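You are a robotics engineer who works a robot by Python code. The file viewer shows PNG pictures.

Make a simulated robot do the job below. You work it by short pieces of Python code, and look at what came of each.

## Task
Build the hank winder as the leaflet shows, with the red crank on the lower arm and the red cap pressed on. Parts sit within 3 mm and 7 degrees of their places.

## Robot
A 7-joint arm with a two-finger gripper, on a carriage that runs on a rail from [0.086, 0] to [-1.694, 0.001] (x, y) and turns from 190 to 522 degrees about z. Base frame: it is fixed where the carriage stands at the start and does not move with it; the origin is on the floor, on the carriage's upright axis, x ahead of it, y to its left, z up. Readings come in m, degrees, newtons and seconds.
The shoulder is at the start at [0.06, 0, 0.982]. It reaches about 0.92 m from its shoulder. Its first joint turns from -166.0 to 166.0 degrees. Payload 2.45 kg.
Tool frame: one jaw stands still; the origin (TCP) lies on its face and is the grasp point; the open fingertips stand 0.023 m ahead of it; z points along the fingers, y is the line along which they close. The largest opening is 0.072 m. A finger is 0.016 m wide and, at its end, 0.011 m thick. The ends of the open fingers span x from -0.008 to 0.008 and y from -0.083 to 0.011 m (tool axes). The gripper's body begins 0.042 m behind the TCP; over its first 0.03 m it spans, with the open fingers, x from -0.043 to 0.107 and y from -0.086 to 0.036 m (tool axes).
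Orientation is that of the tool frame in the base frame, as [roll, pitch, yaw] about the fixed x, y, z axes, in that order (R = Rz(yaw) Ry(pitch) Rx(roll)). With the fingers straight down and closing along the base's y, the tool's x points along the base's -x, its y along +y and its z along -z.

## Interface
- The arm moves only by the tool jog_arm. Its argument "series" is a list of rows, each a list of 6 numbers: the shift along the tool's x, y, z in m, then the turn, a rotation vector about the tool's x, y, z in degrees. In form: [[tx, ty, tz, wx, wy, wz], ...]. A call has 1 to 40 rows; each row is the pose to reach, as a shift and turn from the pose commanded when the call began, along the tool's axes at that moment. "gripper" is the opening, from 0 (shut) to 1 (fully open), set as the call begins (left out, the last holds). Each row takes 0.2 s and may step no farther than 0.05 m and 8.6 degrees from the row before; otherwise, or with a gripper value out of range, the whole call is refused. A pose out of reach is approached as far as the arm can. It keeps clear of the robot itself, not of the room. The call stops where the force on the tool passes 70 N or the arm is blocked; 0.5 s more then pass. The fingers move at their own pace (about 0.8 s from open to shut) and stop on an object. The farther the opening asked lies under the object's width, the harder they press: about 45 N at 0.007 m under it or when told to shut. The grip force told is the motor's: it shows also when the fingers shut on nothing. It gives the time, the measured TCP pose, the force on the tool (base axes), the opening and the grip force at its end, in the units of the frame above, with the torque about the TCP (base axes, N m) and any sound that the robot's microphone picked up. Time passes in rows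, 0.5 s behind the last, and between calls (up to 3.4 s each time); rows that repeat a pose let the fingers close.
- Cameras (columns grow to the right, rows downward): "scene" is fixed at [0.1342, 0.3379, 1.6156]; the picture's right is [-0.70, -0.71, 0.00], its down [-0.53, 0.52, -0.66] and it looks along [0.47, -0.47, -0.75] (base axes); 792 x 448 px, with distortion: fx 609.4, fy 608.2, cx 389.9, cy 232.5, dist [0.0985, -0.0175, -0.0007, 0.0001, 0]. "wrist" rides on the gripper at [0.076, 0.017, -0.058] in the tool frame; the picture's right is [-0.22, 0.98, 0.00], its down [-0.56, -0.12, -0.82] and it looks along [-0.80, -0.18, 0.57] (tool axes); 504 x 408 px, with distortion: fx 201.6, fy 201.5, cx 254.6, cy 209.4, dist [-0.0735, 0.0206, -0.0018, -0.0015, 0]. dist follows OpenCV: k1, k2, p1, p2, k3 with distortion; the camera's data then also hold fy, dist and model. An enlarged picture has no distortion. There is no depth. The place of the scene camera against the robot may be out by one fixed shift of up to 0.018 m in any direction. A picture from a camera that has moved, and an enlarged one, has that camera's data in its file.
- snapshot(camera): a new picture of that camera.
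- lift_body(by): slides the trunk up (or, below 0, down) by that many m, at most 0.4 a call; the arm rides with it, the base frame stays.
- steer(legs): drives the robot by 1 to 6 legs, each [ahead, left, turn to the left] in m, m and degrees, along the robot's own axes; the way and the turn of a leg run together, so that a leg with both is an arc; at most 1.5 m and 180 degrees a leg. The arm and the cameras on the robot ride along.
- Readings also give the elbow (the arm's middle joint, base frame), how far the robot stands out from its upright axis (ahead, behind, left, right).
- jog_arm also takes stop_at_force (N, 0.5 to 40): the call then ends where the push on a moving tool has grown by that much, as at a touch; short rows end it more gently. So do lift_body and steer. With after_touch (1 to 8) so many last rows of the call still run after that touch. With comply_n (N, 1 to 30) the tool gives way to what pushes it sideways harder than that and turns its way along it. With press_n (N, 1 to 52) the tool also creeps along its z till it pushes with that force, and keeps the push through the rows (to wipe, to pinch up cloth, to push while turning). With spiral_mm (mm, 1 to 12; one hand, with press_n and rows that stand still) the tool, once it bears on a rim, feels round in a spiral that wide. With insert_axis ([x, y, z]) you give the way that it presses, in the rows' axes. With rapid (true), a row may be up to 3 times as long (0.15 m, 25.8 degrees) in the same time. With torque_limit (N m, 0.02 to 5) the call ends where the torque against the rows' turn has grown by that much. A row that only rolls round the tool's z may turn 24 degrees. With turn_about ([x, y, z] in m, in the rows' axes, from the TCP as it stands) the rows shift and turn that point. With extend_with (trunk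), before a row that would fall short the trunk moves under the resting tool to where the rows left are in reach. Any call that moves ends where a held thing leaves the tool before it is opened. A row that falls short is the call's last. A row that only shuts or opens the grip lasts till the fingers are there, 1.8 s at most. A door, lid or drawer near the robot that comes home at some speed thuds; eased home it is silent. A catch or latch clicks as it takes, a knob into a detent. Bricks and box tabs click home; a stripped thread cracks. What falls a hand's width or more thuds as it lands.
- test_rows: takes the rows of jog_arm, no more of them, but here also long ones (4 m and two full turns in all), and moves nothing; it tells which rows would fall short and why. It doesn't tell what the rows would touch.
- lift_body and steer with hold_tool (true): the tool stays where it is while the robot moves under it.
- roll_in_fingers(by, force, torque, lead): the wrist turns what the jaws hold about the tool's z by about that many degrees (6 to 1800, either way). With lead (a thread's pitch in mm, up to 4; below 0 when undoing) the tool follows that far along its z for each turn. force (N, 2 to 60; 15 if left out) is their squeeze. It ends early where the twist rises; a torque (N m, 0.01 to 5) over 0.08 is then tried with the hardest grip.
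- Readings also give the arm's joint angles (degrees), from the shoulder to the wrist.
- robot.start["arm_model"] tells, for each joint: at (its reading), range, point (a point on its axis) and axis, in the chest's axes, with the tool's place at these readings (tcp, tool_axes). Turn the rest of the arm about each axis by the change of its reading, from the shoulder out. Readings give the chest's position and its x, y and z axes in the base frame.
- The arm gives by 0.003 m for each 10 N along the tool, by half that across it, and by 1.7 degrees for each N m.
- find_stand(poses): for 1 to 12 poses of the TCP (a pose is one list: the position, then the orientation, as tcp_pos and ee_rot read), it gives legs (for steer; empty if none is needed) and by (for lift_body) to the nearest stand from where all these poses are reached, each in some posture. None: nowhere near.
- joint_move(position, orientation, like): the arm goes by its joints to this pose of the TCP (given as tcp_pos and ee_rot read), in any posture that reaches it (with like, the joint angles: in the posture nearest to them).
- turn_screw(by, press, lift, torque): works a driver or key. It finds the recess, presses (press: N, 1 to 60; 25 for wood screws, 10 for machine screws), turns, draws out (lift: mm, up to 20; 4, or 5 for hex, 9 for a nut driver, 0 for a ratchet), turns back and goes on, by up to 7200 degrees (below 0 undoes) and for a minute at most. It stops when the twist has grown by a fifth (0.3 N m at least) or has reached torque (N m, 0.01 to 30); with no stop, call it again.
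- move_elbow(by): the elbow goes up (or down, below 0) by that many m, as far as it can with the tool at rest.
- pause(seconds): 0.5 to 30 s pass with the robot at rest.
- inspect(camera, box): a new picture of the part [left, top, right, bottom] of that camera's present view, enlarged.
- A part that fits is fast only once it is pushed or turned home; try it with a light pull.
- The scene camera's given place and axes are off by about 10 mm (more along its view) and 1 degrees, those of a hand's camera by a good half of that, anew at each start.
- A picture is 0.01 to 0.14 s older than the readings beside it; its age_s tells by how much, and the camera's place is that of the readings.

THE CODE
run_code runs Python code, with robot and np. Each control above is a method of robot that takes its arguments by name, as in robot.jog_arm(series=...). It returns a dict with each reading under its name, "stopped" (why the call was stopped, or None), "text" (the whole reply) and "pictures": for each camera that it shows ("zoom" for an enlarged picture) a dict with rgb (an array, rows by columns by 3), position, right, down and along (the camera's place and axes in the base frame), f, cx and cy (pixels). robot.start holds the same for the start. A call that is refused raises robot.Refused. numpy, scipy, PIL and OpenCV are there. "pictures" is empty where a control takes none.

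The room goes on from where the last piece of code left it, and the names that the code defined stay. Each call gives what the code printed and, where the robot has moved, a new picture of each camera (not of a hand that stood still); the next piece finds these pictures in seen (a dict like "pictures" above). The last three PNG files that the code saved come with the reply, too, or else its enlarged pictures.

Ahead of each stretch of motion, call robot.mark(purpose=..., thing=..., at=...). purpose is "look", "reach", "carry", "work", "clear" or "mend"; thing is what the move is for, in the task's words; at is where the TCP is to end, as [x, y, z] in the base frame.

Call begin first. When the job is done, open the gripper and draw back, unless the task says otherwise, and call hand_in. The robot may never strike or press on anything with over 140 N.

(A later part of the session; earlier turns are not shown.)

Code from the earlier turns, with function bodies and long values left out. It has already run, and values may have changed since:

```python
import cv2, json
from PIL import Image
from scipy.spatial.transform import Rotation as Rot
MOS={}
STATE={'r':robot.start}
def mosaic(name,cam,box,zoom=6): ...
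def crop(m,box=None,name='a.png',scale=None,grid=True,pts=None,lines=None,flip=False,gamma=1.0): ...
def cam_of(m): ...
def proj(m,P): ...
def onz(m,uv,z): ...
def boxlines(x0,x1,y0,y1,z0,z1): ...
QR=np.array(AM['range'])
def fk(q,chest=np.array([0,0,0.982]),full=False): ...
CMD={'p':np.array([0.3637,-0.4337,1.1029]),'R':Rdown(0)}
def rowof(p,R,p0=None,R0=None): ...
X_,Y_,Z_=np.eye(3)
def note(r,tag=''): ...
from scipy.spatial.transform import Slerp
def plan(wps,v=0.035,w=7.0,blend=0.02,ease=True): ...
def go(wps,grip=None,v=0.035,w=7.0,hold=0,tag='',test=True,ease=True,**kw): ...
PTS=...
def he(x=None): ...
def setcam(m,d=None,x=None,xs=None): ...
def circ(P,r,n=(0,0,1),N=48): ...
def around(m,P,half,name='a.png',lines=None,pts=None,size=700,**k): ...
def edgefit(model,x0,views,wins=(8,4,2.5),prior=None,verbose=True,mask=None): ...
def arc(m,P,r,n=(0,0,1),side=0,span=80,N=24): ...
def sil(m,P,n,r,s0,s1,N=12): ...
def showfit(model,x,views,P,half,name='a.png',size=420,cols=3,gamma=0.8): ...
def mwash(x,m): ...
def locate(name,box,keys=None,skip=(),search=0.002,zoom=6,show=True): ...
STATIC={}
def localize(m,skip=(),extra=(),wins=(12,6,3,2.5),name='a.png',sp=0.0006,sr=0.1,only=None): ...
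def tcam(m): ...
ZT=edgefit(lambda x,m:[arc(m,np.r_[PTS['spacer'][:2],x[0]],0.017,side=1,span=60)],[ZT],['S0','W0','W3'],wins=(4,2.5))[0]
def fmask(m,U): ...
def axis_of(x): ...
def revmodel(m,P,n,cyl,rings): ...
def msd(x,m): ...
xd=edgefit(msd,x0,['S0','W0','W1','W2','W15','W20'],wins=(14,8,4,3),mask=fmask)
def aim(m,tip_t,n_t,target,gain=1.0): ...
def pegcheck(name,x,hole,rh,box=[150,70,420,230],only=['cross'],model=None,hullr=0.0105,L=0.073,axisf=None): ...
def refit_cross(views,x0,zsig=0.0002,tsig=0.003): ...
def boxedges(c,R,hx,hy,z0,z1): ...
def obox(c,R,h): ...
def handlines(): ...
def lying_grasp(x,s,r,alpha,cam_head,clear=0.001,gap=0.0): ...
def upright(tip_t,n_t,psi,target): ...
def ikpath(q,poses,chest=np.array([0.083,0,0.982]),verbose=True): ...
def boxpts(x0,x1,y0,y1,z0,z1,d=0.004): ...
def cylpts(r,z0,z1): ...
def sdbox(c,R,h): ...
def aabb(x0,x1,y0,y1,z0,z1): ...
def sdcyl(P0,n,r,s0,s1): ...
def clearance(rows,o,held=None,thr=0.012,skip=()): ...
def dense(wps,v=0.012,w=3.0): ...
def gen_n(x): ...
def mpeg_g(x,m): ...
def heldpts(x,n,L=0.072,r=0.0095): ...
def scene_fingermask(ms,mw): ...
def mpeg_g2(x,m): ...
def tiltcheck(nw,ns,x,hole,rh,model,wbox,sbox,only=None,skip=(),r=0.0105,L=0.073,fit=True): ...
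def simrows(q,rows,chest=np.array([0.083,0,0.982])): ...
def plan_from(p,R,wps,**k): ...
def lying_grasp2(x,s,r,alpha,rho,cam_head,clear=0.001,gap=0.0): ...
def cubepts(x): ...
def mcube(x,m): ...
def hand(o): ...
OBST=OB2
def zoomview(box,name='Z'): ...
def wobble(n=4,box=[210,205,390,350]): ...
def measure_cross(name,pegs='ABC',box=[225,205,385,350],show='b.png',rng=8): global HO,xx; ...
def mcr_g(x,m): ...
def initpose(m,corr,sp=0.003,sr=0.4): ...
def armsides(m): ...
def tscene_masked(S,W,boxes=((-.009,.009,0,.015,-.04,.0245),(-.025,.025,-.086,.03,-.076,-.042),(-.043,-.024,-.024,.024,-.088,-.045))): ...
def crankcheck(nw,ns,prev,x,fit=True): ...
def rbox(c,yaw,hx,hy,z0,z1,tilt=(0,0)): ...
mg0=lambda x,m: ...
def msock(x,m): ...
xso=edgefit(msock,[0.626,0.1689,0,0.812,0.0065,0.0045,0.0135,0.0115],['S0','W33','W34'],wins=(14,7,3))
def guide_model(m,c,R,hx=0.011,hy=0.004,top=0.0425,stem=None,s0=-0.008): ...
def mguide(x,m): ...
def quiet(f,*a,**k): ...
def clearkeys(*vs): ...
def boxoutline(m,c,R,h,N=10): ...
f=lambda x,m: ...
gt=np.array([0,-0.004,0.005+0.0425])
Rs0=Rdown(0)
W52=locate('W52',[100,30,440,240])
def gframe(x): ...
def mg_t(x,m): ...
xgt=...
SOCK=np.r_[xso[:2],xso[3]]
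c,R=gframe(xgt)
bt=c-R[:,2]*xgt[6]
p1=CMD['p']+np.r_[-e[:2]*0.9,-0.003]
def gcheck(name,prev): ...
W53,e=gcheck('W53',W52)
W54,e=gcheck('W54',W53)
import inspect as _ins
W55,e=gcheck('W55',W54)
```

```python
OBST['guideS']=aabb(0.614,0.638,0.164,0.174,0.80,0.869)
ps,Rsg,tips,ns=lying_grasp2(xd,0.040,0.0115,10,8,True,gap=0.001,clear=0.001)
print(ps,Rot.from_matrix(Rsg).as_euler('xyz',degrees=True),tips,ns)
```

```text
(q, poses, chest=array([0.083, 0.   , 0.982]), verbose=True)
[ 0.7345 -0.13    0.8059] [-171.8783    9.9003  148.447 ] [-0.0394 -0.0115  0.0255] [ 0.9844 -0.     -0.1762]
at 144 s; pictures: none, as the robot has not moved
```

```python
ad=axis_of(xd);ah=np.r_[ad[:2],0];ah/=np.linalg.norm(ah)
def sl(h): return ps+Z_*h-ah*0.4*h
p0=CMD['p'].copy()
pr=p0+np.array([0,0.0025,0])
wp=[(pr+np.array([0,0.0005,0.062]),Rs0,0.022),(np.array([0.70,0.08,0.975]),Rs0),(sl(0.12),Rsg),(sl(0.05),Rsg,0.025)]
rows=plan_from(pr,Rs0,wp);print(len(rows))
q=STATE['r']['joint angles'];qs=simrows(q,rows)
D=plan_from(pr,Rs0,[a[:2] for a in wp],v=0.008,w=3,ease=False)
clearance(D[:9],0.0137,thr=0.02,skip=('guideS',))
clearance(D[9:],0.0137,thr=0.03)
clearance(D[9:],0.035,thr=0.03)
clearance(plan_from(sl(0.05),Rsg,[(ps,Rsg)],v=0.005,ease=False),0.035,thr=0.03)
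print(robot.test_rows(series=[rowof(*a) for a in rows])['text'])
# where does the wrist camera see the spindle from hover?
for h in (0.12,0.05,0.03):
    hp,hR=he();c=sl(h)+Rsg@hp;Rc=Rsg@hR
    for P in (xd[:3],xd[:3]+ad*0.072):
        v=(P-c)@Rc;print(h,np.round(v[:2]/v[2]*201.6+[254.6,209.4]),round(v[2],3),end='; ')
    print()
```

```text
19
19 rows; end [ 11.  50.   2.  81. -32.  52.  21.] max step [3. 2. 2. 4. 1. 4. 5.] travel [21. 22. 18. 42.  7. 40. 44.] err 0.0
clear<20 mm: [('mov', 'pegB', 5.3, 0)]
clear<30 mm: [('mov', 'pegB', 24.5, 0), ('cam', 'crankDh', 27.5, 55)]
clear<30 mm: [('mov', 'pegB', 24.5, 0), ('cam', 'crankDh', 27.5, 55)]
clear<30 mm: [('fix', 'spindle', -0.2, 8), ('fix', 'table', 0.6, 10), ('mov', 'table', 7.0, 10), ('fix', 'plate', 10.3, 9), ('mov', 'spindle', 11.0, 10), ('mov', 'cradle', 13.4, 10), ('cam', 'crankD', 17.7, 10), ('cam', 'low', 19.1, 10), ('cam', 'crankDh', 19.5, 8), ('mov', 'rails', 27.1, 9)]
every row is in reach
0.12 [253.  42.] 0.153; 0.12 [ 218. -145.] 0.089; 
0.05 [252. 140.] 0.15; 0.05 [215.  20.] 0.086; 
0.03 [252. 169.] 0.149; 0.03 [214.  70.] 0.085;
at 144 s; pictures: scene, wrist
```

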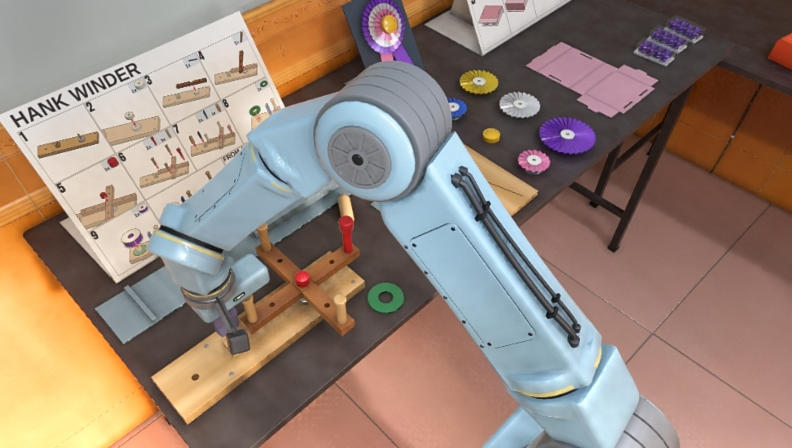

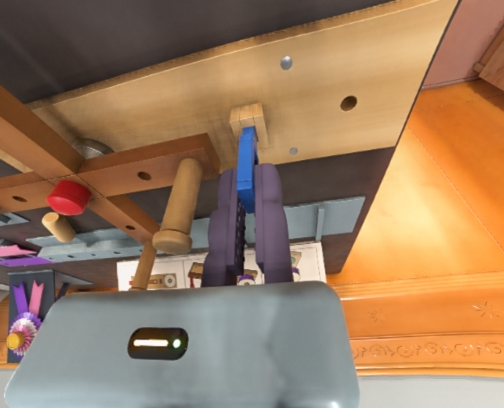

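```python
robot.mark(purpose='clear',thing='blue guide',at=[0.6269,0.176,0.938])
p0=CMD['p'].copy()
rows=[(p0,Rs0),(p0+[0,0.001,0],Rs0),(p0+[0,0.0023,0.001],Rs0),(p0+[0,0.0025,0.008],Rs0),(p0+[0,0.0025,0.022],Rs0),(p0+[0,0.0025,0.042],Rs0),(p0+[0,0.0025,0.064],Rs0)]
r=robot.jog_arm(series=[rowof(*a) for a in rows],gripper=0.19);print(r['stopped']);CMD['p']=rows[-1][0].copy();note(r,'released')
```

```text
None
released t 146.3 tcp [0.6281, 0.1748, 0.9391] rot [-180.0, -0.1, -179.9] meas-cmd mm [ 1.2 -1.   1.2] deg [-0.   0.1  0.1] 
  F [0.3, -0.5, 0.0] T [-0.01, 0.02, -0.01] open 0.0139 grip 0.1 q [-7.1, 33.0, 18.1, 99.5, -28.3, 57.9, 15.3] chest [0.0839, -0.0004, 0.9826] stopped None
  extra {"joints allow a turn about the tool's z of": [280.0, -210.0]}
at 146 s; pictures: scene, wrist
```

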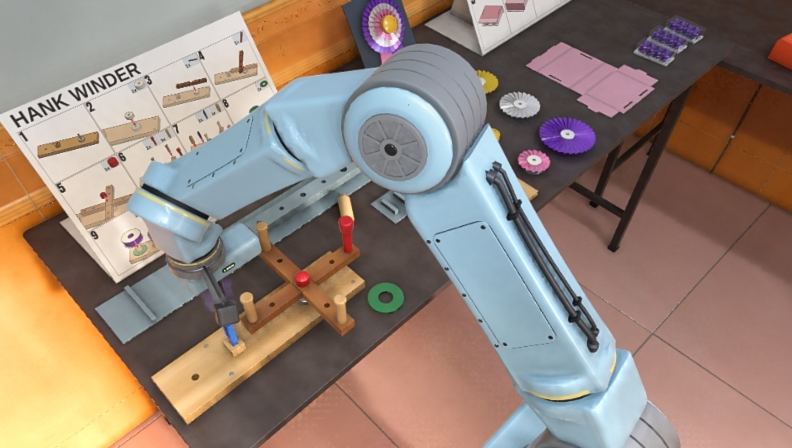

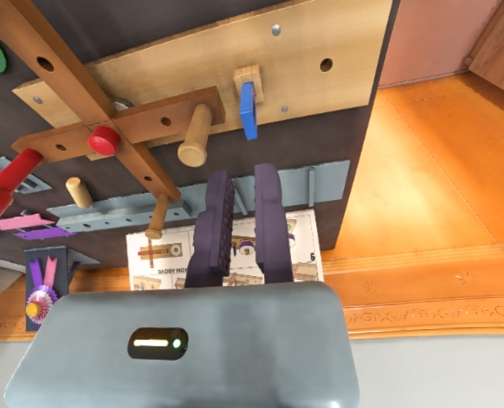

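```python
def ray(p,uv,cam):
    K=np.array([[p['f'],0,p['cx']],[0,p.get('fy',p['f']),p['cy']],[0,0,1]]);dist=np.array([0.0985,-0.0175,-0.0007,0.0001,0]) if cam=='scene' else np.array([-0.0735,0.0206,-0.0018,-0.0015,0])
    n=cv2.undistortPoints(np.array([[uv]],float),K,dist)[0,0]
    return np.array(p['position']),n[0]*np.array(p['right'])+n[1]*np.array(p['down'])+np.array(p['along'])
for cam,uvs in (('scene',[(100,447),(150,408),(690,150),(760,195)]),('wrist',[(383,88),(420,80),(465,70)])):
    for uv in uvs:
        c,d=ray(seen[cam],uv,cam);print(cam,uv,'on floor:',np.round(c-d*c[2]/d[2],3))
S20=mosaic('S20','scene',[140,170,420,420]);setcam(S20);crop(S20,name='a.png')
W56=locate('W56',[0,0,390,260]);crop(W56,name='b.png',gamma=0.8)
```

```text
scene (100, 447) on floor: [1.152 0.409 0.   ]
scene (150, 408) on floor: [1.158 0.264 0.   ]
scene (690, 150) on floor: [ 0.638 -1.812  0.   ]
scene (760, 195) on floor: [ 0.344 -1.752  0.   ]
wrist (383, 88) on floor: [1.092 0.696 0.   ]
wrist (420, 80) on floor: [1.087 0.859 0.   ]
wrist (465, 70) on floor: [ 1.084  1.042 -0.   ]
S20 12 tiles (1492, 1671, 3)
W56 30 tiles (1674, 2505, 3)
at 146 s; pictures: a.png, b.png
```

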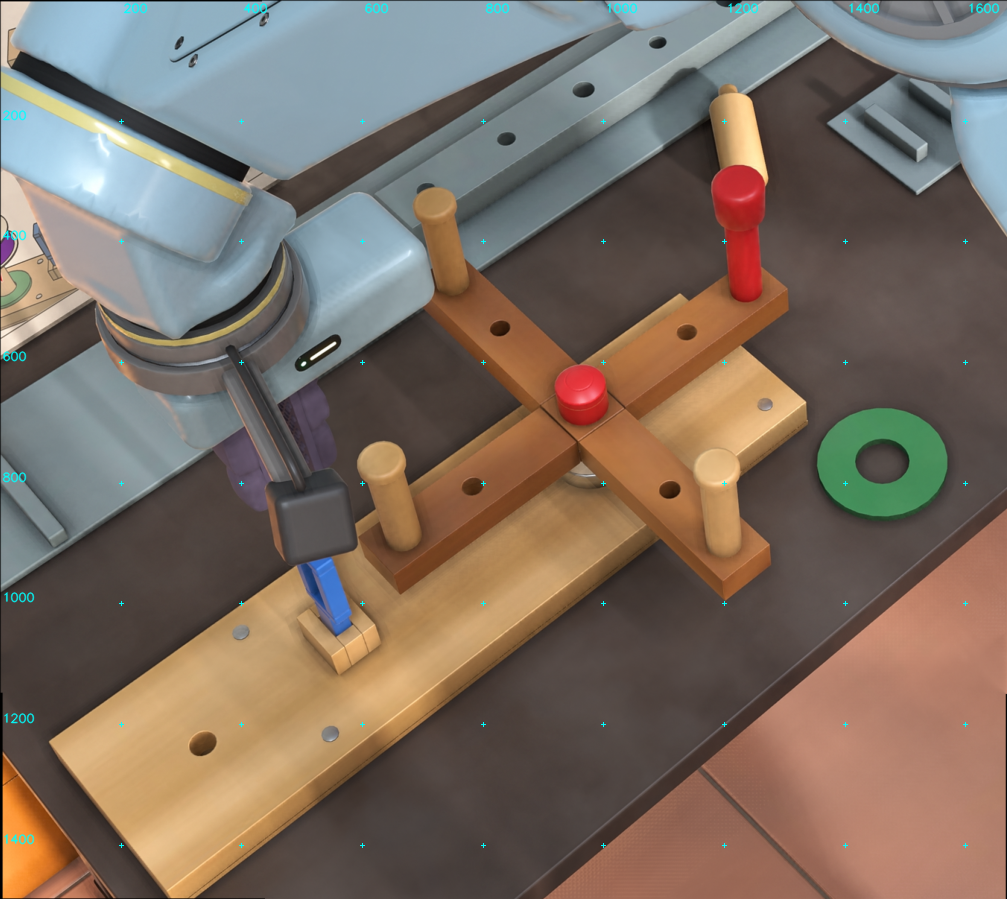

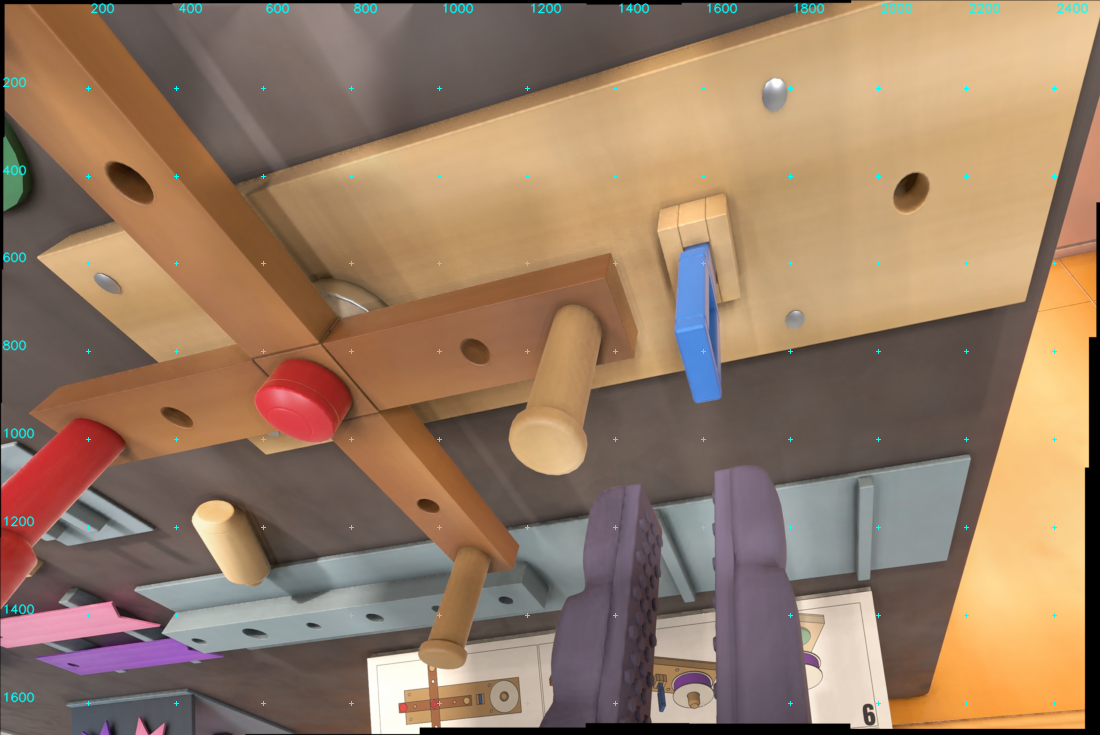

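```python
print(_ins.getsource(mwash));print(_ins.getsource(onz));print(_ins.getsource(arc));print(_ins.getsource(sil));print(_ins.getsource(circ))
localize(W56,only=['base','sph','screwA','screwB','screwC','screwD','socket','rack0','rack2','rack4','rack5'],wins=(14,7,4,3),sp=0.0015,sr=0.15,name=None)
print(onz(S20,[1462,768],ZT+0.004))
showfit(msd,xd,[S20,W56],xd[:3]+ad*0.036,0.05,size=500,name='a.png')
```

```text
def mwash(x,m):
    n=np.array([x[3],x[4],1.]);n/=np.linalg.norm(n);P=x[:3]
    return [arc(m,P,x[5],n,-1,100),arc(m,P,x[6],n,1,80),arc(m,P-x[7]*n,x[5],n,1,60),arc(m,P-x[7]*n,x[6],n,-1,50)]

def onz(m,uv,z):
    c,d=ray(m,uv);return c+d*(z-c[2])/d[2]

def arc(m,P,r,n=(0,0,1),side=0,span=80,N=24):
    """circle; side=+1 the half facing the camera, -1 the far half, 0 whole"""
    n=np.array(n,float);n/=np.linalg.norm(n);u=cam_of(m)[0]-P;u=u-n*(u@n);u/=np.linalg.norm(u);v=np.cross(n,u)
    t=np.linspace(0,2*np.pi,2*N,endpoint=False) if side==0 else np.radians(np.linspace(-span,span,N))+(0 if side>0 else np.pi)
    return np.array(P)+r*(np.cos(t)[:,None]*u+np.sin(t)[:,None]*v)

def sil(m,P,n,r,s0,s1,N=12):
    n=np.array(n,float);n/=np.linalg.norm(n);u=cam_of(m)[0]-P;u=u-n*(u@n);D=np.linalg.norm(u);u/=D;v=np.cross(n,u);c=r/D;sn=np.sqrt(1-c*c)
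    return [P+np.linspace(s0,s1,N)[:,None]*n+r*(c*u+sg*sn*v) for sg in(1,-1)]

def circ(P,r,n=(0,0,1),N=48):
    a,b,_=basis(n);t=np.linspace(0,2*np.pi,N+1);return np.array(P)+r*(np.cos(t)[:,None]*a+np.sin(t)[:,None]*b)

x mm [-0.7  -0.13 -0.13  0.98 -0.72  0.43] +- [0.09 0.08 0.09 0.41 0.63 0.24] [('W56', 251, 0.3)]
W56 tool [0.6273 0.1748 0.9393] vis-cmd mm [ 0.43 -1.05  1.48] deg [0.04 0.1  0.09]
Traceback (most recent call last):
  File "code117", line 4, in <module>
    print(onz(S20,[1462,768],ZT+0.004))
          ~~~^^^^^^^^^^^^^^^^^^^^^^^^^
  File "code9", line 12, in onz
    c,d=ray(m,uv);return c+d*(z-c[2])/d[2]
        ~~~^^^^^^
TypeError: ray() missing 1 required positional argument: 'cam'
at 146 s; pictures: none, as the robot has not moved
```

```python
ray_raw=ray
def ray(m,uv):
    if isinstance(m,str): m=MOS[m]
    c,R=cam_of(m);d=R@np.array([(uv[0]-m['cx'])/m['f'],(uv[1]-m['cy'])/m['f'],1.]);return c,d/np.linalg.norm(d)
Pw=onz(S20,[1462,768],ZT+0.004);print(Pw,proj(S20,Pw))
xw=edgefit(mwash,np.r_[Pw,0,0,0.030,0.0124,0.004],[S20],wins=(8,4,2.5),prior=lambda x:np.r_[(x[2]-ZT-0.004)/0.0001,x[3]/0.001,x[4]/0.001,(x[7]-0.004)/0.0002])
showfit(mwash,xw,[S20],xw[:3],0.04,size=500,name='b.png')
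showfit(msd,xd,[S20,W56],xd[:3]+ad*0.036,0.05,size=500,name='a.png')
```

```text
[ 0.5389 -0.0638  0.7826] [1462.  768.]
x mm [539.92 -64.83 782.55   0.02   0.08  29.91  12.42   4.01] +- [0.13 0.13 0.15 1.49 1.49 0.1  0.11 0.26] [('S20', 96, 0.11)]
at 146 s; pictures: b.png, a.png
```

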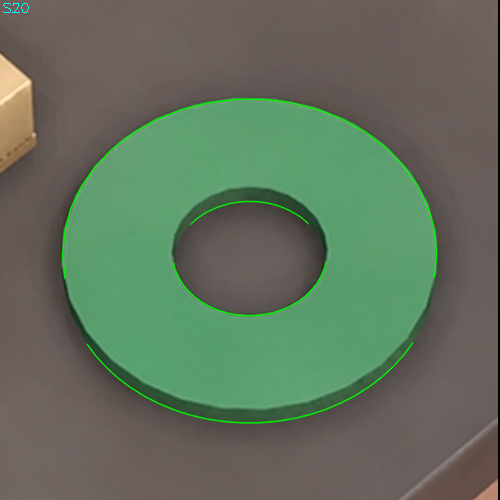

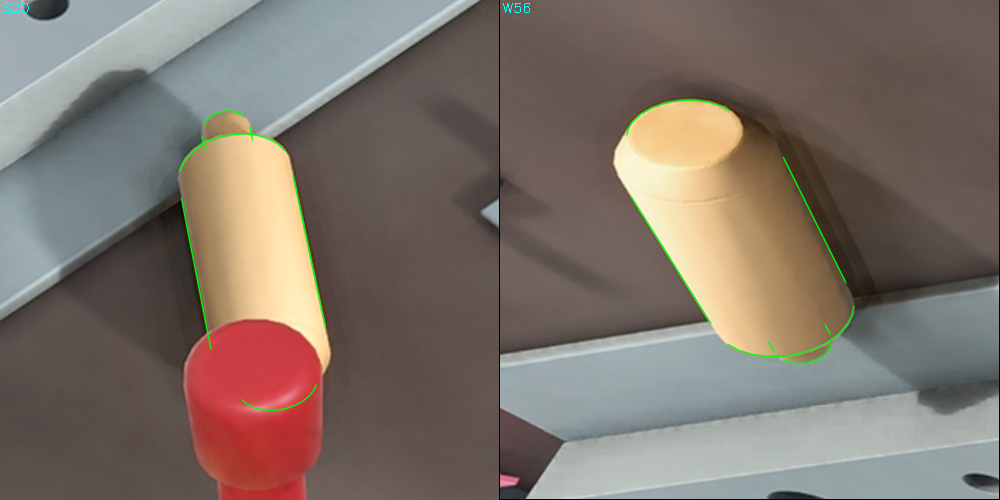

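```python
lat=np.cross(Z_,ah);kl=(-Rsg[:,2]@lat)/(-Rsg[2,2]);print(kl,Rsg[:,1]@lat)
def sl(h): return ps+Z_*h-ah*0.4*h+lat*kl*min(h,0.04)
wp=[(np.array([0.69,0.085,0.972]),Rs0),(sl(0.12),Rsg),(sl(0.035),Rsg,0.025)]
rows=plan(wp);qs=simrows(STATE['r']['joint angles'],rows)
clearance(dense(wp),0.035,thr=0.025)
clearance(plan_from(sl(0.035),Rsg,[(ps,Rsg)],v=0.005,ease=False),0.035,thr=0.025)
robot.mark(purpose='reach',thing='spindle',at=list(map(float,ps)))
r=go(wp,grip=0.47,tag='over spindle')
W57=locate('W57',[20,0,420,260])
localize(W57,only=['base','screwA','screwB','rack0','rack2','rack4','rack5','spindle'],wins=(20,10,5,3),sp=0.0015,sr=0.15,name='a.png')
```

```text
-0.14047645194809316 -0.9902680687415701
16 rows; end [ 10.  50.   1.  82. -31.  49.  23.] max step [3. 3. 2. 4. 1. 5. 5.] travel [20. 17. 17. 38.  7. 30. 39.] err 0.0
clear<25 mm: [('fix', 'spindle', 19.1, 38), ('mov', 'spindle', 24.4, 38), ('mov', 'pegB', 24.6, 0)]
clear<25 mm: [('fix', 'table', 0.6, 7), ('fix', 'spindle', 1.0, 7), ('mov', 'table', 7.0, 7), ('fix', 'plate', 10.0, 6), ('mov', 'spindle', 11.0, 7), ('mov', 'cradle', 13.4, 7), ('cam', 'crankD', 17.7, 7), ('cam', 'low', 19.1, 7), ('cam', 'crankDh', 20.2, 5)]
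over spindle t 150.0 tcp [0.7479, -0.1343, 0.8407] rot [-171.9, 9.9, 148.5] meas-cmd mm [-1.  -0.8 -0.2] deg [ 0.02 -0.01  0.06] 
  F [-0.5, -0.5, 0.4] T [-0.05, 0.02, -0.02] open 0.034 grip 0.1 q [9.8, 50.2, 0.8, 82.9, -30.6, 49.1, 22.9] chest [0.0821, 0.0001, 0.9825] stopped None
  extra {"joints allow a turn about the tool's z of": [260.0, -210.0]}
W57 30 tiles (1675, 2565, 3)
x mm [-0.15  0.98 -0.7   0.93 -2.38 -0.03] +- [0.1  0.11 0.14 1.46 2.13 1.11] [('W57', 85, 0.36)]
W57 tool [ 0.7474 -0.1343  0.8406] vis-cmd mm [-1.51 -0.73 -0.32] deg [ 0.1  -0.15 -0.  ]
at 150 s; pictures: scene, wrist, a.png
```

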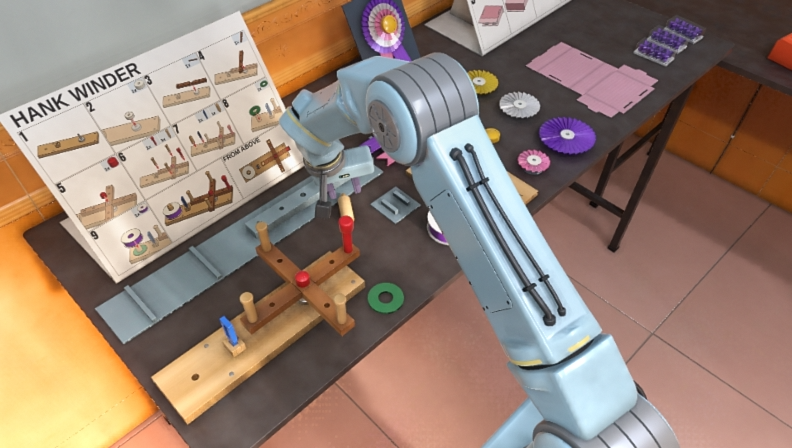

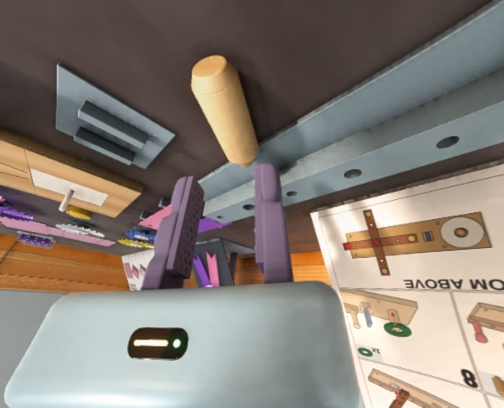

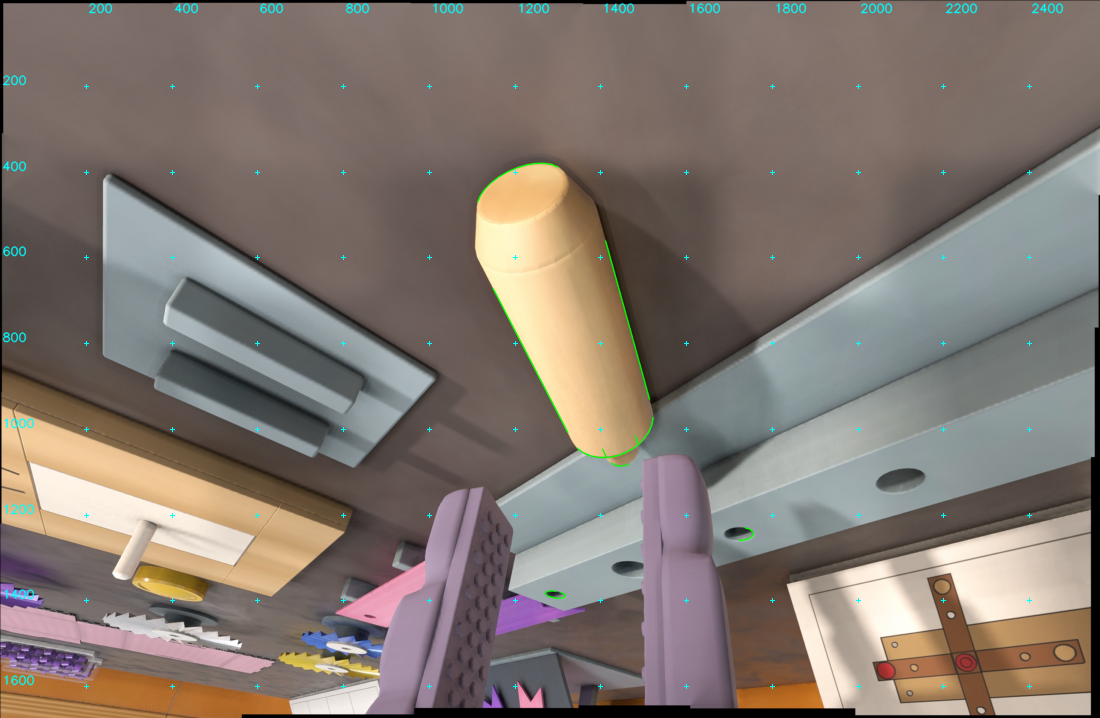

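```python
L1=mosaic('L1','scene',[90,80,300,280]);crop(L1,name='c.png')
cor=CMD['p']-W57['tp']
r=go([(ps+cor*0.85,Rsg,0.012)],stop_at_force=4,tag='at spindle')
W58=locate('W58',[130,60,330,240]);W58['d']=W57['d'].copy()
def msd_t(x,m):
    return revmodel(m,x[:3],gen_n(x),[(0.018,0.060,0.0115,14)],[(0.0143,0.0115,-1),(0.072,0.0079,1)])
Tn=(xd[:3]-W58['tp'])@W58['tR'];nn=ad@W58['tR']
xs_=np.r_[Tn,np.arctan2(nn[0],-nn[2]),nn[1]]
xs_=edgefit(msd_t,xs_,[tcam(W58)],wins=(20,10,5,3),mask=fmask)
showfit(msd_t,xs_,[tcam(W58)],xs_[:3]+gen_n(xs_)*0.045,0.04,size=700)
g=xs_[:3]+gen_n(xs_)*0.04;print('grip point in tool',g*1e3,'gap to fixed jaw',(-g[1]-0.0115)*1e3,gen_n(xs_))
```

```text
L1 6 tiles (1193, 1251, 3)
at spindle t 152.0 tcp [0.7351, -0.13, 0.807] rot [-171.9, 10.0, 148.5] meas-cmd mm [-0.7 -0.6  0.8] deg [-0.03 -0.1   0.06] 
  F [-0.5, 0.0, 0.0] T [-0.01, 0.01, -0.01] open 0.034 grip 0.2 q [9.6, 52.1, 1.1, 86.6, -31.6, 43.0, 28.0] chest [0.0838, -0.0006, 0.9823] stopped None
  extra {"joints allow a turn about the tool's z of": [230.0, -220.0]}
W58 9 tiles (1132, 1273, 3)
x mm [ -39.07  -14.48   26.22 1391.97    1.48] +- [0.19 0.15 0.14 4.11 2.98] [('W58', 39, 0.14)]
grip point in tool [  0.2901 -14.4239  19.1095] gap to fixed jaw 2.9239001401456557 [ 0.9841  0.0015 -0.1779]
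at 152 s; pictures: scene, wrist, c.png, a.png
```

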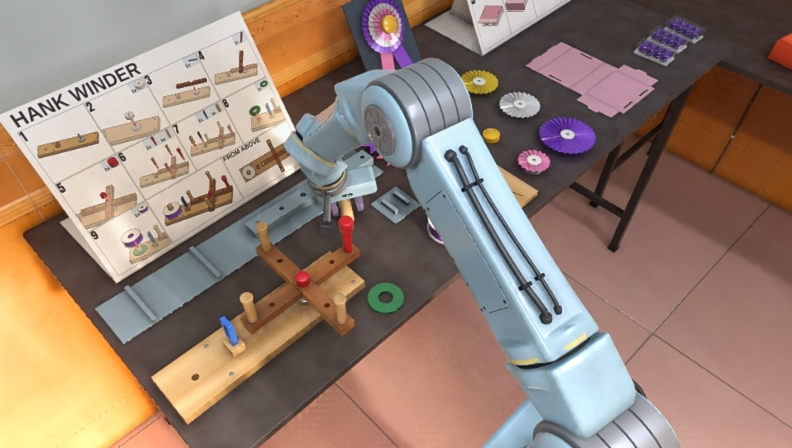

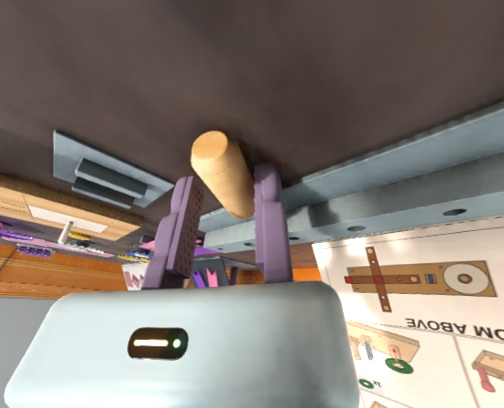

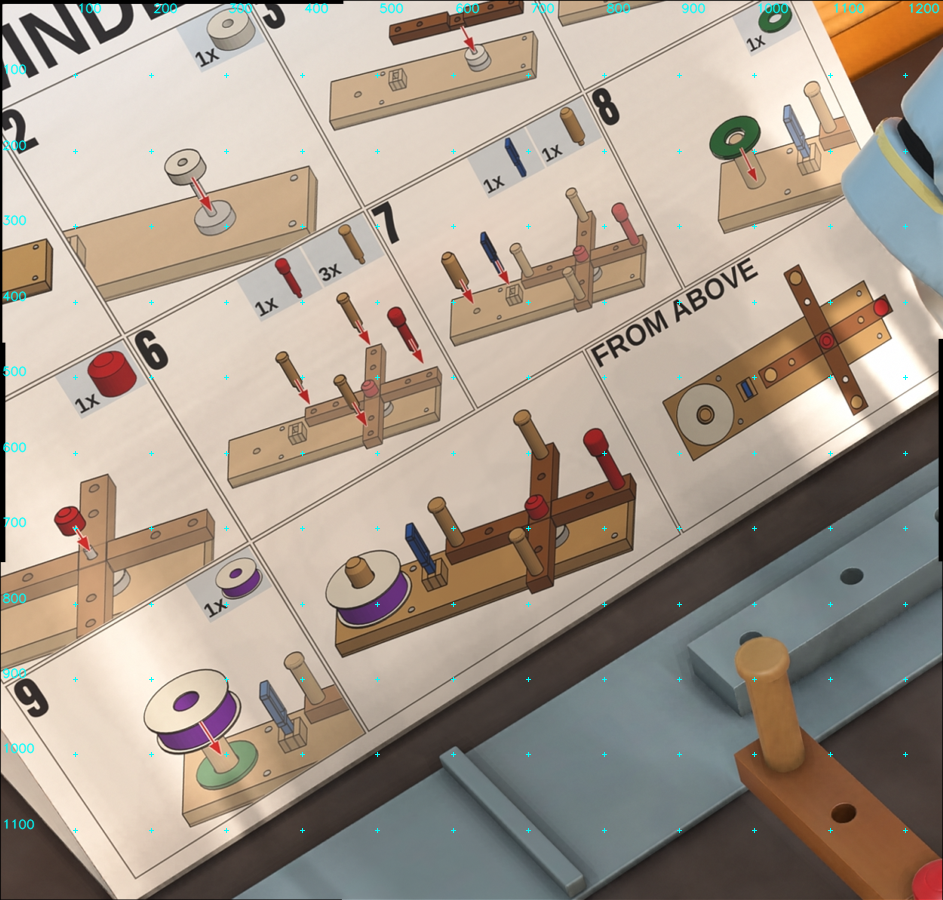

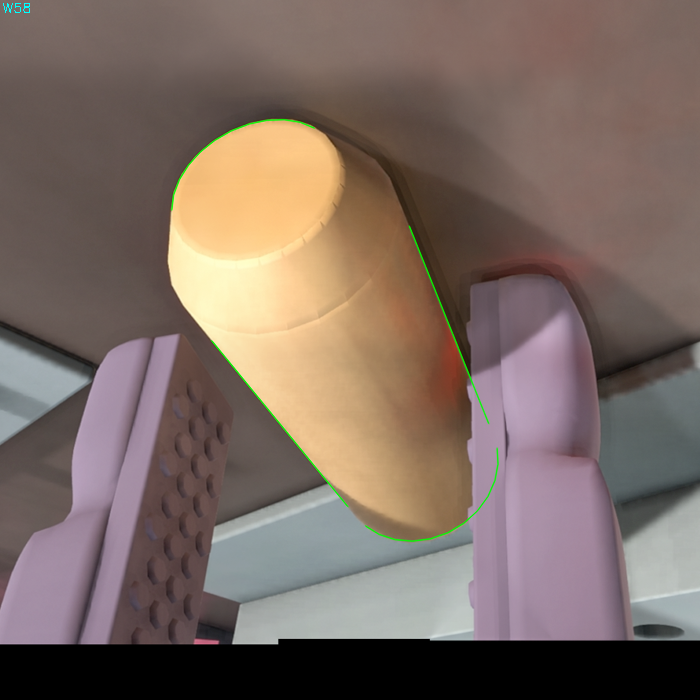

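```python
r=go([(CMD['p']+lat*0.002,Rsg,0.002)],grip=0.0,hold=3,tag='grip spindle')
W59=locate('W59',[130,60,330,240])
xs_[1]=-0.0115
xs_=edgefit(msd_t,xs_,[tcam(W59)],wins=(20,10,5,3),mask=fmask)
showfit(msd_t,xs_,[tcam(W59)],xs_[:3]+gen_n(xs_)*0.045,0.04,size=600)
g=xs_[:3]+gen_n(xs_)*0.04;print('grip point in tool',g*1e3,gen_n(xs_))
```

```text
grip spindle t 153.7 tcp [0.7355, -0.1313, 0.8058] rot [-171.9, 10.0, 148.5] meas-cmd mm [ 0.8 -0.2 -0.4] deg [-0.03 -0.1   0.06] 
  F [0.3, 0.2, 0.6] T [0.02, 0.0, -0.03] open 0.0213 grip 44.6 q [9.9, 52.2, 1.1, 86.5, -31.6, 42.9, 27.9] chest [0.0839, -0.0006, 0.9823] stopped None
  extra {'mean force': [0.02, -0.46, 0.9], "joints allow a turn about the tool's z of": [230.0, -220.0]}
W59 9 tiles (1132, 1273, 3)
x mm [ -39.4   -11.56   25.13 1390.27    0.96] +- [0.41 0.21 0.18 7.68 3.74] [('W59', 24, 0.1)]
grip point in tool [ -0.0536 -11.5209  17.9474] [ 0.9837  0.001  -0.1795]
at 154 s; pictures: scene, wrist, a.png
```

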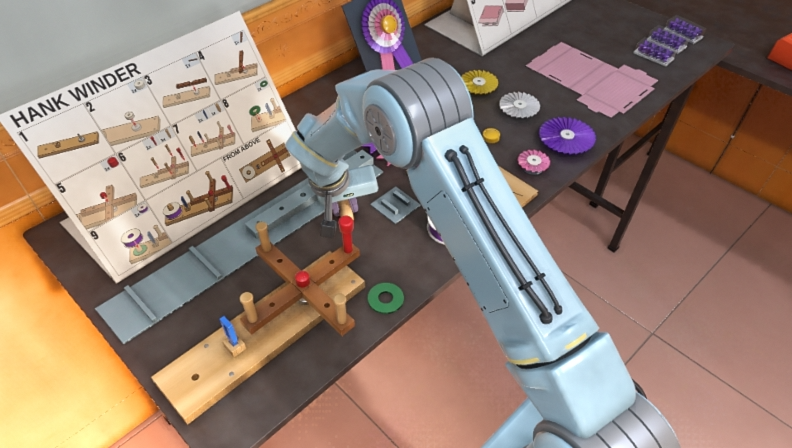

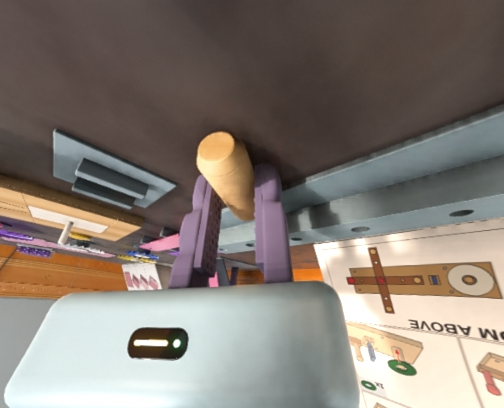

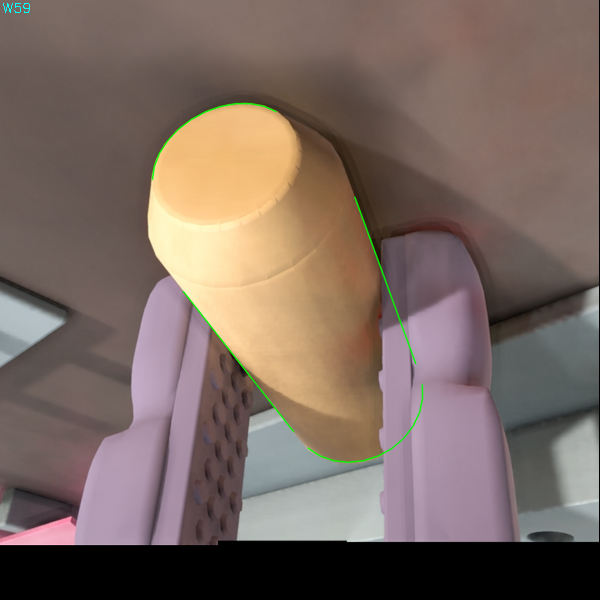

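```python
tipS=xs_[:3].copy();nS=gen_n(xs_);HS=PTS['sph'].copy()
heldS=np.vstack([circ(tipS+nS*s,0.005 if s<0.014 else 0.0115,nS,12) for s in np.linspace(0,0.072,13)])
q=STATE['r']['joint angles']
def segdist(a,b,c,d):
    t=np.linspace(0,1,60)[:,None];A=a+(b-a)*t;B=c+(d-c)*t;return np.linalg.norm(A[:,None]-B[None],axis=2).min()
cs=S20['cpos']
PL={}
for psi in (-5,-15,-25,-35,-45,-60):
    ph,Rh=upright(tipS,nS,psi,HS+Z_*0.012)
    Rm=Slerp([0,1],Rot.from_matrix([Rsg,Rh]))
    wp=[(sl(0.05),Rsg,0.02),(sl(0.14),Rm(0.05).as_matrix()),(np.array([0.69,0.07,0.99]),Rm(0.45).as_matrix()),(ph+np.array([0,-0.005,0.115]),Rm(0.9).as_matrix()),(ph+Z_*0.04,Rh),(ph,Rh,0.015)]
    rows=plan(wp);print('psi',psi,np.round(ph,4));qs=simrows(q,rows);PL[psi]=wp
    pp,RR,pts=fk(qs[-1],np.array([0.083,0,0.982]),True)
    print('  elbow',np.round(pts[3],3),'wrist',np.round(pts[5],3),'view dist: fore %.3f upper %.3f'%(segdist(HS,cs,pts[3],pts[5]),segdist(HS,cs,pts[1],pts[3])),'q6 min',np.abs(qs[:,5]).min().round())
    clearance(dense(wp)[4:],0.0213,held=heldS,thr=0.025,skip=('spindle',))
    clearance([(ph-Z_*0.0235,Rh)],0.034,thr=0.02,skip=('spindle',))
print(QR)
```

```text
psi -5 [0.6075 0.2289 0.8513]
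33 rows; end [  13.   94.   74.  130.   85. -164.  172.] max step [ 8. 13. 13.  5.  9. 21. 15.] travel [ 71.  93.  96.  91. 127. 256. 172.] err 16.8
  elbow [ 0.545 -0.056  0.946] wrist [0.429 0.243 0.884] view dist: fore 0.118 upper 0.308 q6 min 5.0
clear<25 mm: [('held', 'base', 11.7, 65)]
clear<20 mm: [('body', 'table', 15.0, 0), ('mov', 'base', 19.2, 0), ('fix', 'base', 19.3, 0)]
psi -15 [0.6061 0.2323 0.8513]
34 rows; end [ -32.   53.   15.  124.   90. -106.  172.] max step [11.  4. 14.  5.  8. 11. 10.] travel [ 89.  56. 106.  92. 127. 225. 170.] err 0.0
  elbow [0.431 0.191 1.198] wrist [0.434 0.279 0.884] view dist: fore 0.050 upper 0.101 q6 min 3.0
clear<25 mm: [('held', 'base', 11.7, 67)]
clear<20 mm: [('body', 'table', 15.0, 0), ('body', 'base', 16.7, 0), ('mov', 'base', 19.2, 0), ('fix', 'base', 19.3, 0)]
psi -25 [0.6053 0.2359 0.8513]
35 rows; end [-95.  91. -74. 119. 106.  -4. 172.] max step [20. 20. 25.  5. 12. 31.  9.] travel [132.  94. 166.  93. 148. 300. 169.] err 0.1
  elbow [0.142 0.407 0.966] wrist [0.443 0.311 0.884] view dist: fore 0.124 upper 0.322 q6 min 1.0
clear<25 mm: [('held', 'base', 11.7, 69), ('body', 'base', 24.4, 69)]
clear<20 mm: [('body', 'base', 12.2, 0), ('body', 'table', 15.0, 0), ('wrist', 'table', 16.4, 0), ('mov', 'base', 19.2, 0), ('fix', 'base', 19.3, 0)]
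psi -35 [0.605  0.2396 0.8513]
34 rows; end [ -54.   54.   -9.  112. -116.   84.  -38.] max step [4. 3. 1. 6. 4. 8. 6.] travel [67. 25. 15. 67. 84. 58. 81.] err 0.0
  elbow [0.353 0.283 1.187] wrist [0.459 0.342 0.884] view dist: fore 0.030 upper 0.030 q6 min 43.0
clear<25 mm: [('held', 'base', 11.7, 67), ('body', 'base', 21.9, 67)]
clear<20 mm: [('body', 'base', 6.3, 0), ('body', 'table', 15.0, 0), ('wrist', 'table', 16.1, 0), ('mov', 'base', 19.2, 0), ('fix', 'base', 19.3, 0)]
psi -45 [0.6055 0.2432 0.8513]
33 rows; end [ -53.   56.   -7.  105. -108.   91.  -47.] max step [4. 3. 1. 6. 4. 8. 7.] travel [65. 25. 15. 61. 76. 65. 88.] err 0.0
  elbow [0.364 0.282 1.176] wrist [0.479 0.37  0.884] view dist: fore 0.027 upper 0.027 q6 min 43.0
clear<25 mm: [('held', 'base', 11.7, 65), ('body', 'base', 21.6, 65)]
clear<20 mm: [('body', 'base', 5.4, 0), ('body', 'table', 15.0, 0), ('mov', 'base', 19.2, 0), ('fix', 'base', 19.3, 0)]
psi -60 [0.6073 0.2484 0.8513]
31 rows; end [-51.  60.  -5.  93. -99. 102. -59.] max step [4. 3. 1. 7. 4. 8. 7.] travel [63. 25. 16. 51. 68. 77. 97.] err 0.0
  elbow [0.381 0.283 1.154] wrist [0.518 0.403 0.884] view dist: fore 0.025 upper 0.025 q6 min 43.0
clear<25 mm: [('held', 'base', 11.7, 62), ('body', 'base', 22.3, 62)]
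clear<20 mm: [('body', 'base', 7.4, 0), ('body', 'table', 15.0, 0), ('mov', 'base', 19.2, 0), ('fix', 'base', 19.3, 0)]
[[-164.  164.]
 [ -84.  118.]
 [-147.  147.]
 [   2.  147.]
 [-164.  164.]
 [-164.  164.]
 [-172.  172.]]
at 154 s; pictures: none, as the robot has not moved
```

```python
for psi in (-70,-80):
    ph,Rh=upright(tipS,nS,psi,HS+Z_*0.012)
    Rm=Slerp([0,1],Rot.from_matrix([Rsg,Rh]))
    wp=[(sl(0.05),Rsg,0.02),(sl(0.14),Rm(0.05).as_matrix()),(np.array([0.69,0.07,0.99]),Rm(0.45).as_matrix()),(ph+np.array([0,-0.005,0.115]),Rm(0.9).as_matrix()),(ph+Z_*0.04,Rh),(ph,Rh,0.015)]
    rows=plan(wp);print('psi',psi,np.round(ph,4));qs=simrows(q,rows);PL[psi]=wp
    pp,RR,pts=fk(qs[-1],np.array([0.083,0,0.982]),True)
    print('  elbow',np.round(pts[3],3),'wrist',np.round(pts[5],3))
    clearance(dense(wp)[4:],0.0213,held=heldS,thr=0.025,skip=('spindle',))
    clearance([(ph-Z_*0.0235,Rh)],0.034,thr=0.02,skip=('spindle',))
P=np.array([0.48,0.37,0.84])
for k,m in MOS.items():
    c,R_=cam_of(m);z=(P-c)@R_[:,2]
    if z>0:
        u=proj(m,P);H,W=m['rgb'].shape[:2]
        if 0<u[0]<W and 0<u[1]<H: print(k,u)
p=robot.start['pictures']['wrist'];print(p['position'],p['along'],p['right'],p['down'])
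v=(P-np.array(p['position']))@np.array([p['right'],p['down'],p['along']]).T;print(v,v[:2]/v[2]*201.6+[254.6,209.4])
Image.fromarray(p['rgb']).resize((1008,816)).save('a.png');crop(MOS['S0'],name='b.png')
```

```text
psi -70 [0.6092 0.2515 0.8513]
30 rows; end [-49.  62.  -5.  85. -96. 112. -67.] max step [4. 3. 2. 7. 4. 9. 7.] travel [ 63.  26.  18.  44.  65.  86. 104.] err 0.0
  elbow [0.392 0.284 1.136] wrist [0.548 0.419 0.884]
clear<25 mm: [('held', 'base', 11.7, 61), ('body', 'base', 24.0, 61)]
clear<20 mm: [('body', 'base', 11.2, 0), ('body', 'table', 15.0, 0), ('mov', 'base', 19.2, 0), ('fix', 'base', 19.3, 0)]
psi -80 [0.6117 0.2542 0.8513]
29 rows; end [-48.  66.  -6.  77. -94. 122. -75.] max step [4. 3. 2. 7. 4. 9. 7.] travel [ 62.  27.  21.  37.  63.  96. 113.] err 0.0
  elbow [0.403 0.284 1.116] wrist [0.581 0.43  0.884]
clear<25 mm: [('held', 'base', 11.7, 60)]
clear<20 mm: [('body', 'table', 15.0, 0), ('body', 'base', 16.7, 0), ('mov', 'base', 19.2, 0), ('fix', 'base', 19.3, 0)]
[ 0.2877 -0.4182  1.1608] [ 0.7994 -0.1795 -0.5734] [ 0.2187  0.9758 -0.0004] [ 0.5596 -0.125   0.8193]
[ 0.8113 -0.2537  0.1962] [1088.2844  -51.3432]
at 154 s; pictures: a.png, b.png
```

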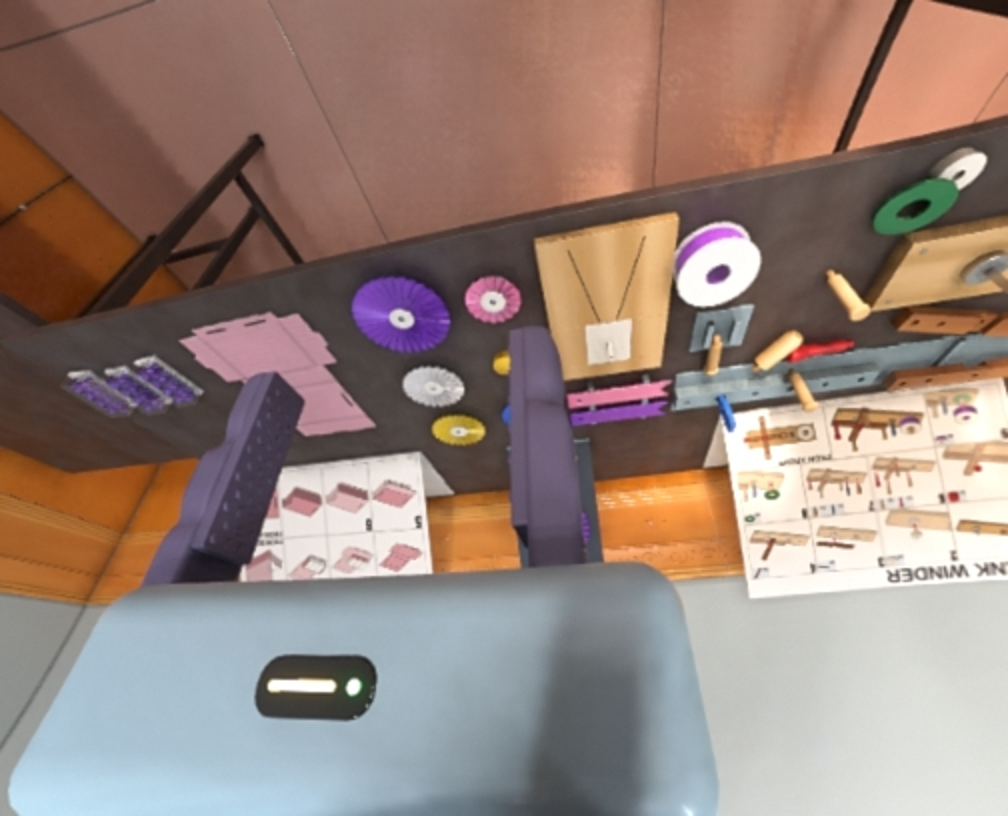

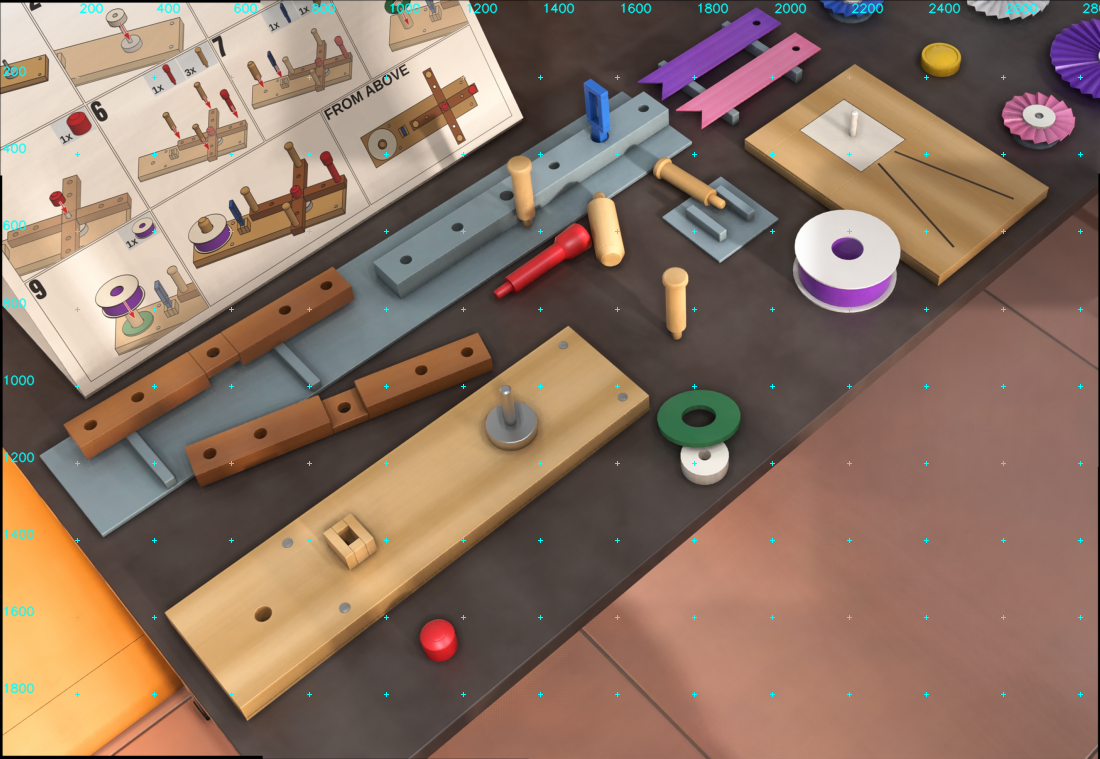

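```python
psi=-70
ph,Rh=upright(tipS,nS,psi,HS+Z_*0.012)
Rm=Slerp([0,1],Rot.from_matrix([Rsg,Rh]))
c0=CMD['p']-ps
wp=[(sl(0.05)+c0,Rsg,0.02),(sl(0.13),Rm(0.04).as_matrix()),(np.array([0.70,0.07,0.985]),Rm(0.45).as_matrix()),(ph+np.array([0.005,-0.008,0.115]),Rm(0.88).as_matrix()),(ph+Z_*0.04,Rh),(ph,Rh,0.015)]
rows=plan(wp);qs=simrows(STATE['r']['joint angles'],rows)
clearance(dense(wp)[2:],0.0213,held=heldS,thr=0.035,skip=('spindle',))
robot.mark(purpose='carry',thing='spindle',at=list(map(float,ph-Z_*0.024)))
r=go(wp,tag='over hole')
if r is not None:
    OBST.pop('spindle');STATIC.pop('spindle')
```

```text
30 rows; end [-49.  62.  -6.  85. -95. 111. -67.] max step [4. 2. 2. 6. 4. 8. 7.] travel [ 63.  23.  19.  42.  64.  87. 103.] err 0.0
clear<35 mm: [('held', 'base', 11.7, 60), ('held', 'rack', 23.6, 0), ('body', 'base', 24.0, 60), ('cam', 'crankDh', 25.0, 0), ('cam', 'crankD', 28.7, 0), ('held', 'plate', 29.4, 0), ('held', 'table', 29.5, 60), ('fix', 'plate', 31.6, 0), ('fix', 'rack', 33.5, 0), ('fix', 'table', 34.0, 0)]
over hole t 160.1 tcp [0.6072, 0.2506, 0.8503] rot [-178.7, -79.5, -71.3] meas-cmd mm [-2.  -0.9 -1. ] deg [ 0.24 -0.22 -0.03] 
  F [0.4, 0.2, -0.5] T [0.04, 0.0, 0.01] open 0.0213 grip 44.9 q [-49.5, 62.2, -5.3, 85.9, -95.4, 111.3, -66.2] chest [0.0824, 0.0006, 0.9811] stopped None
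  extra {"joints allow a turn about the tool's z of": [240.0, -100.0]}
at 160 s; pictures: scene, wrist
```

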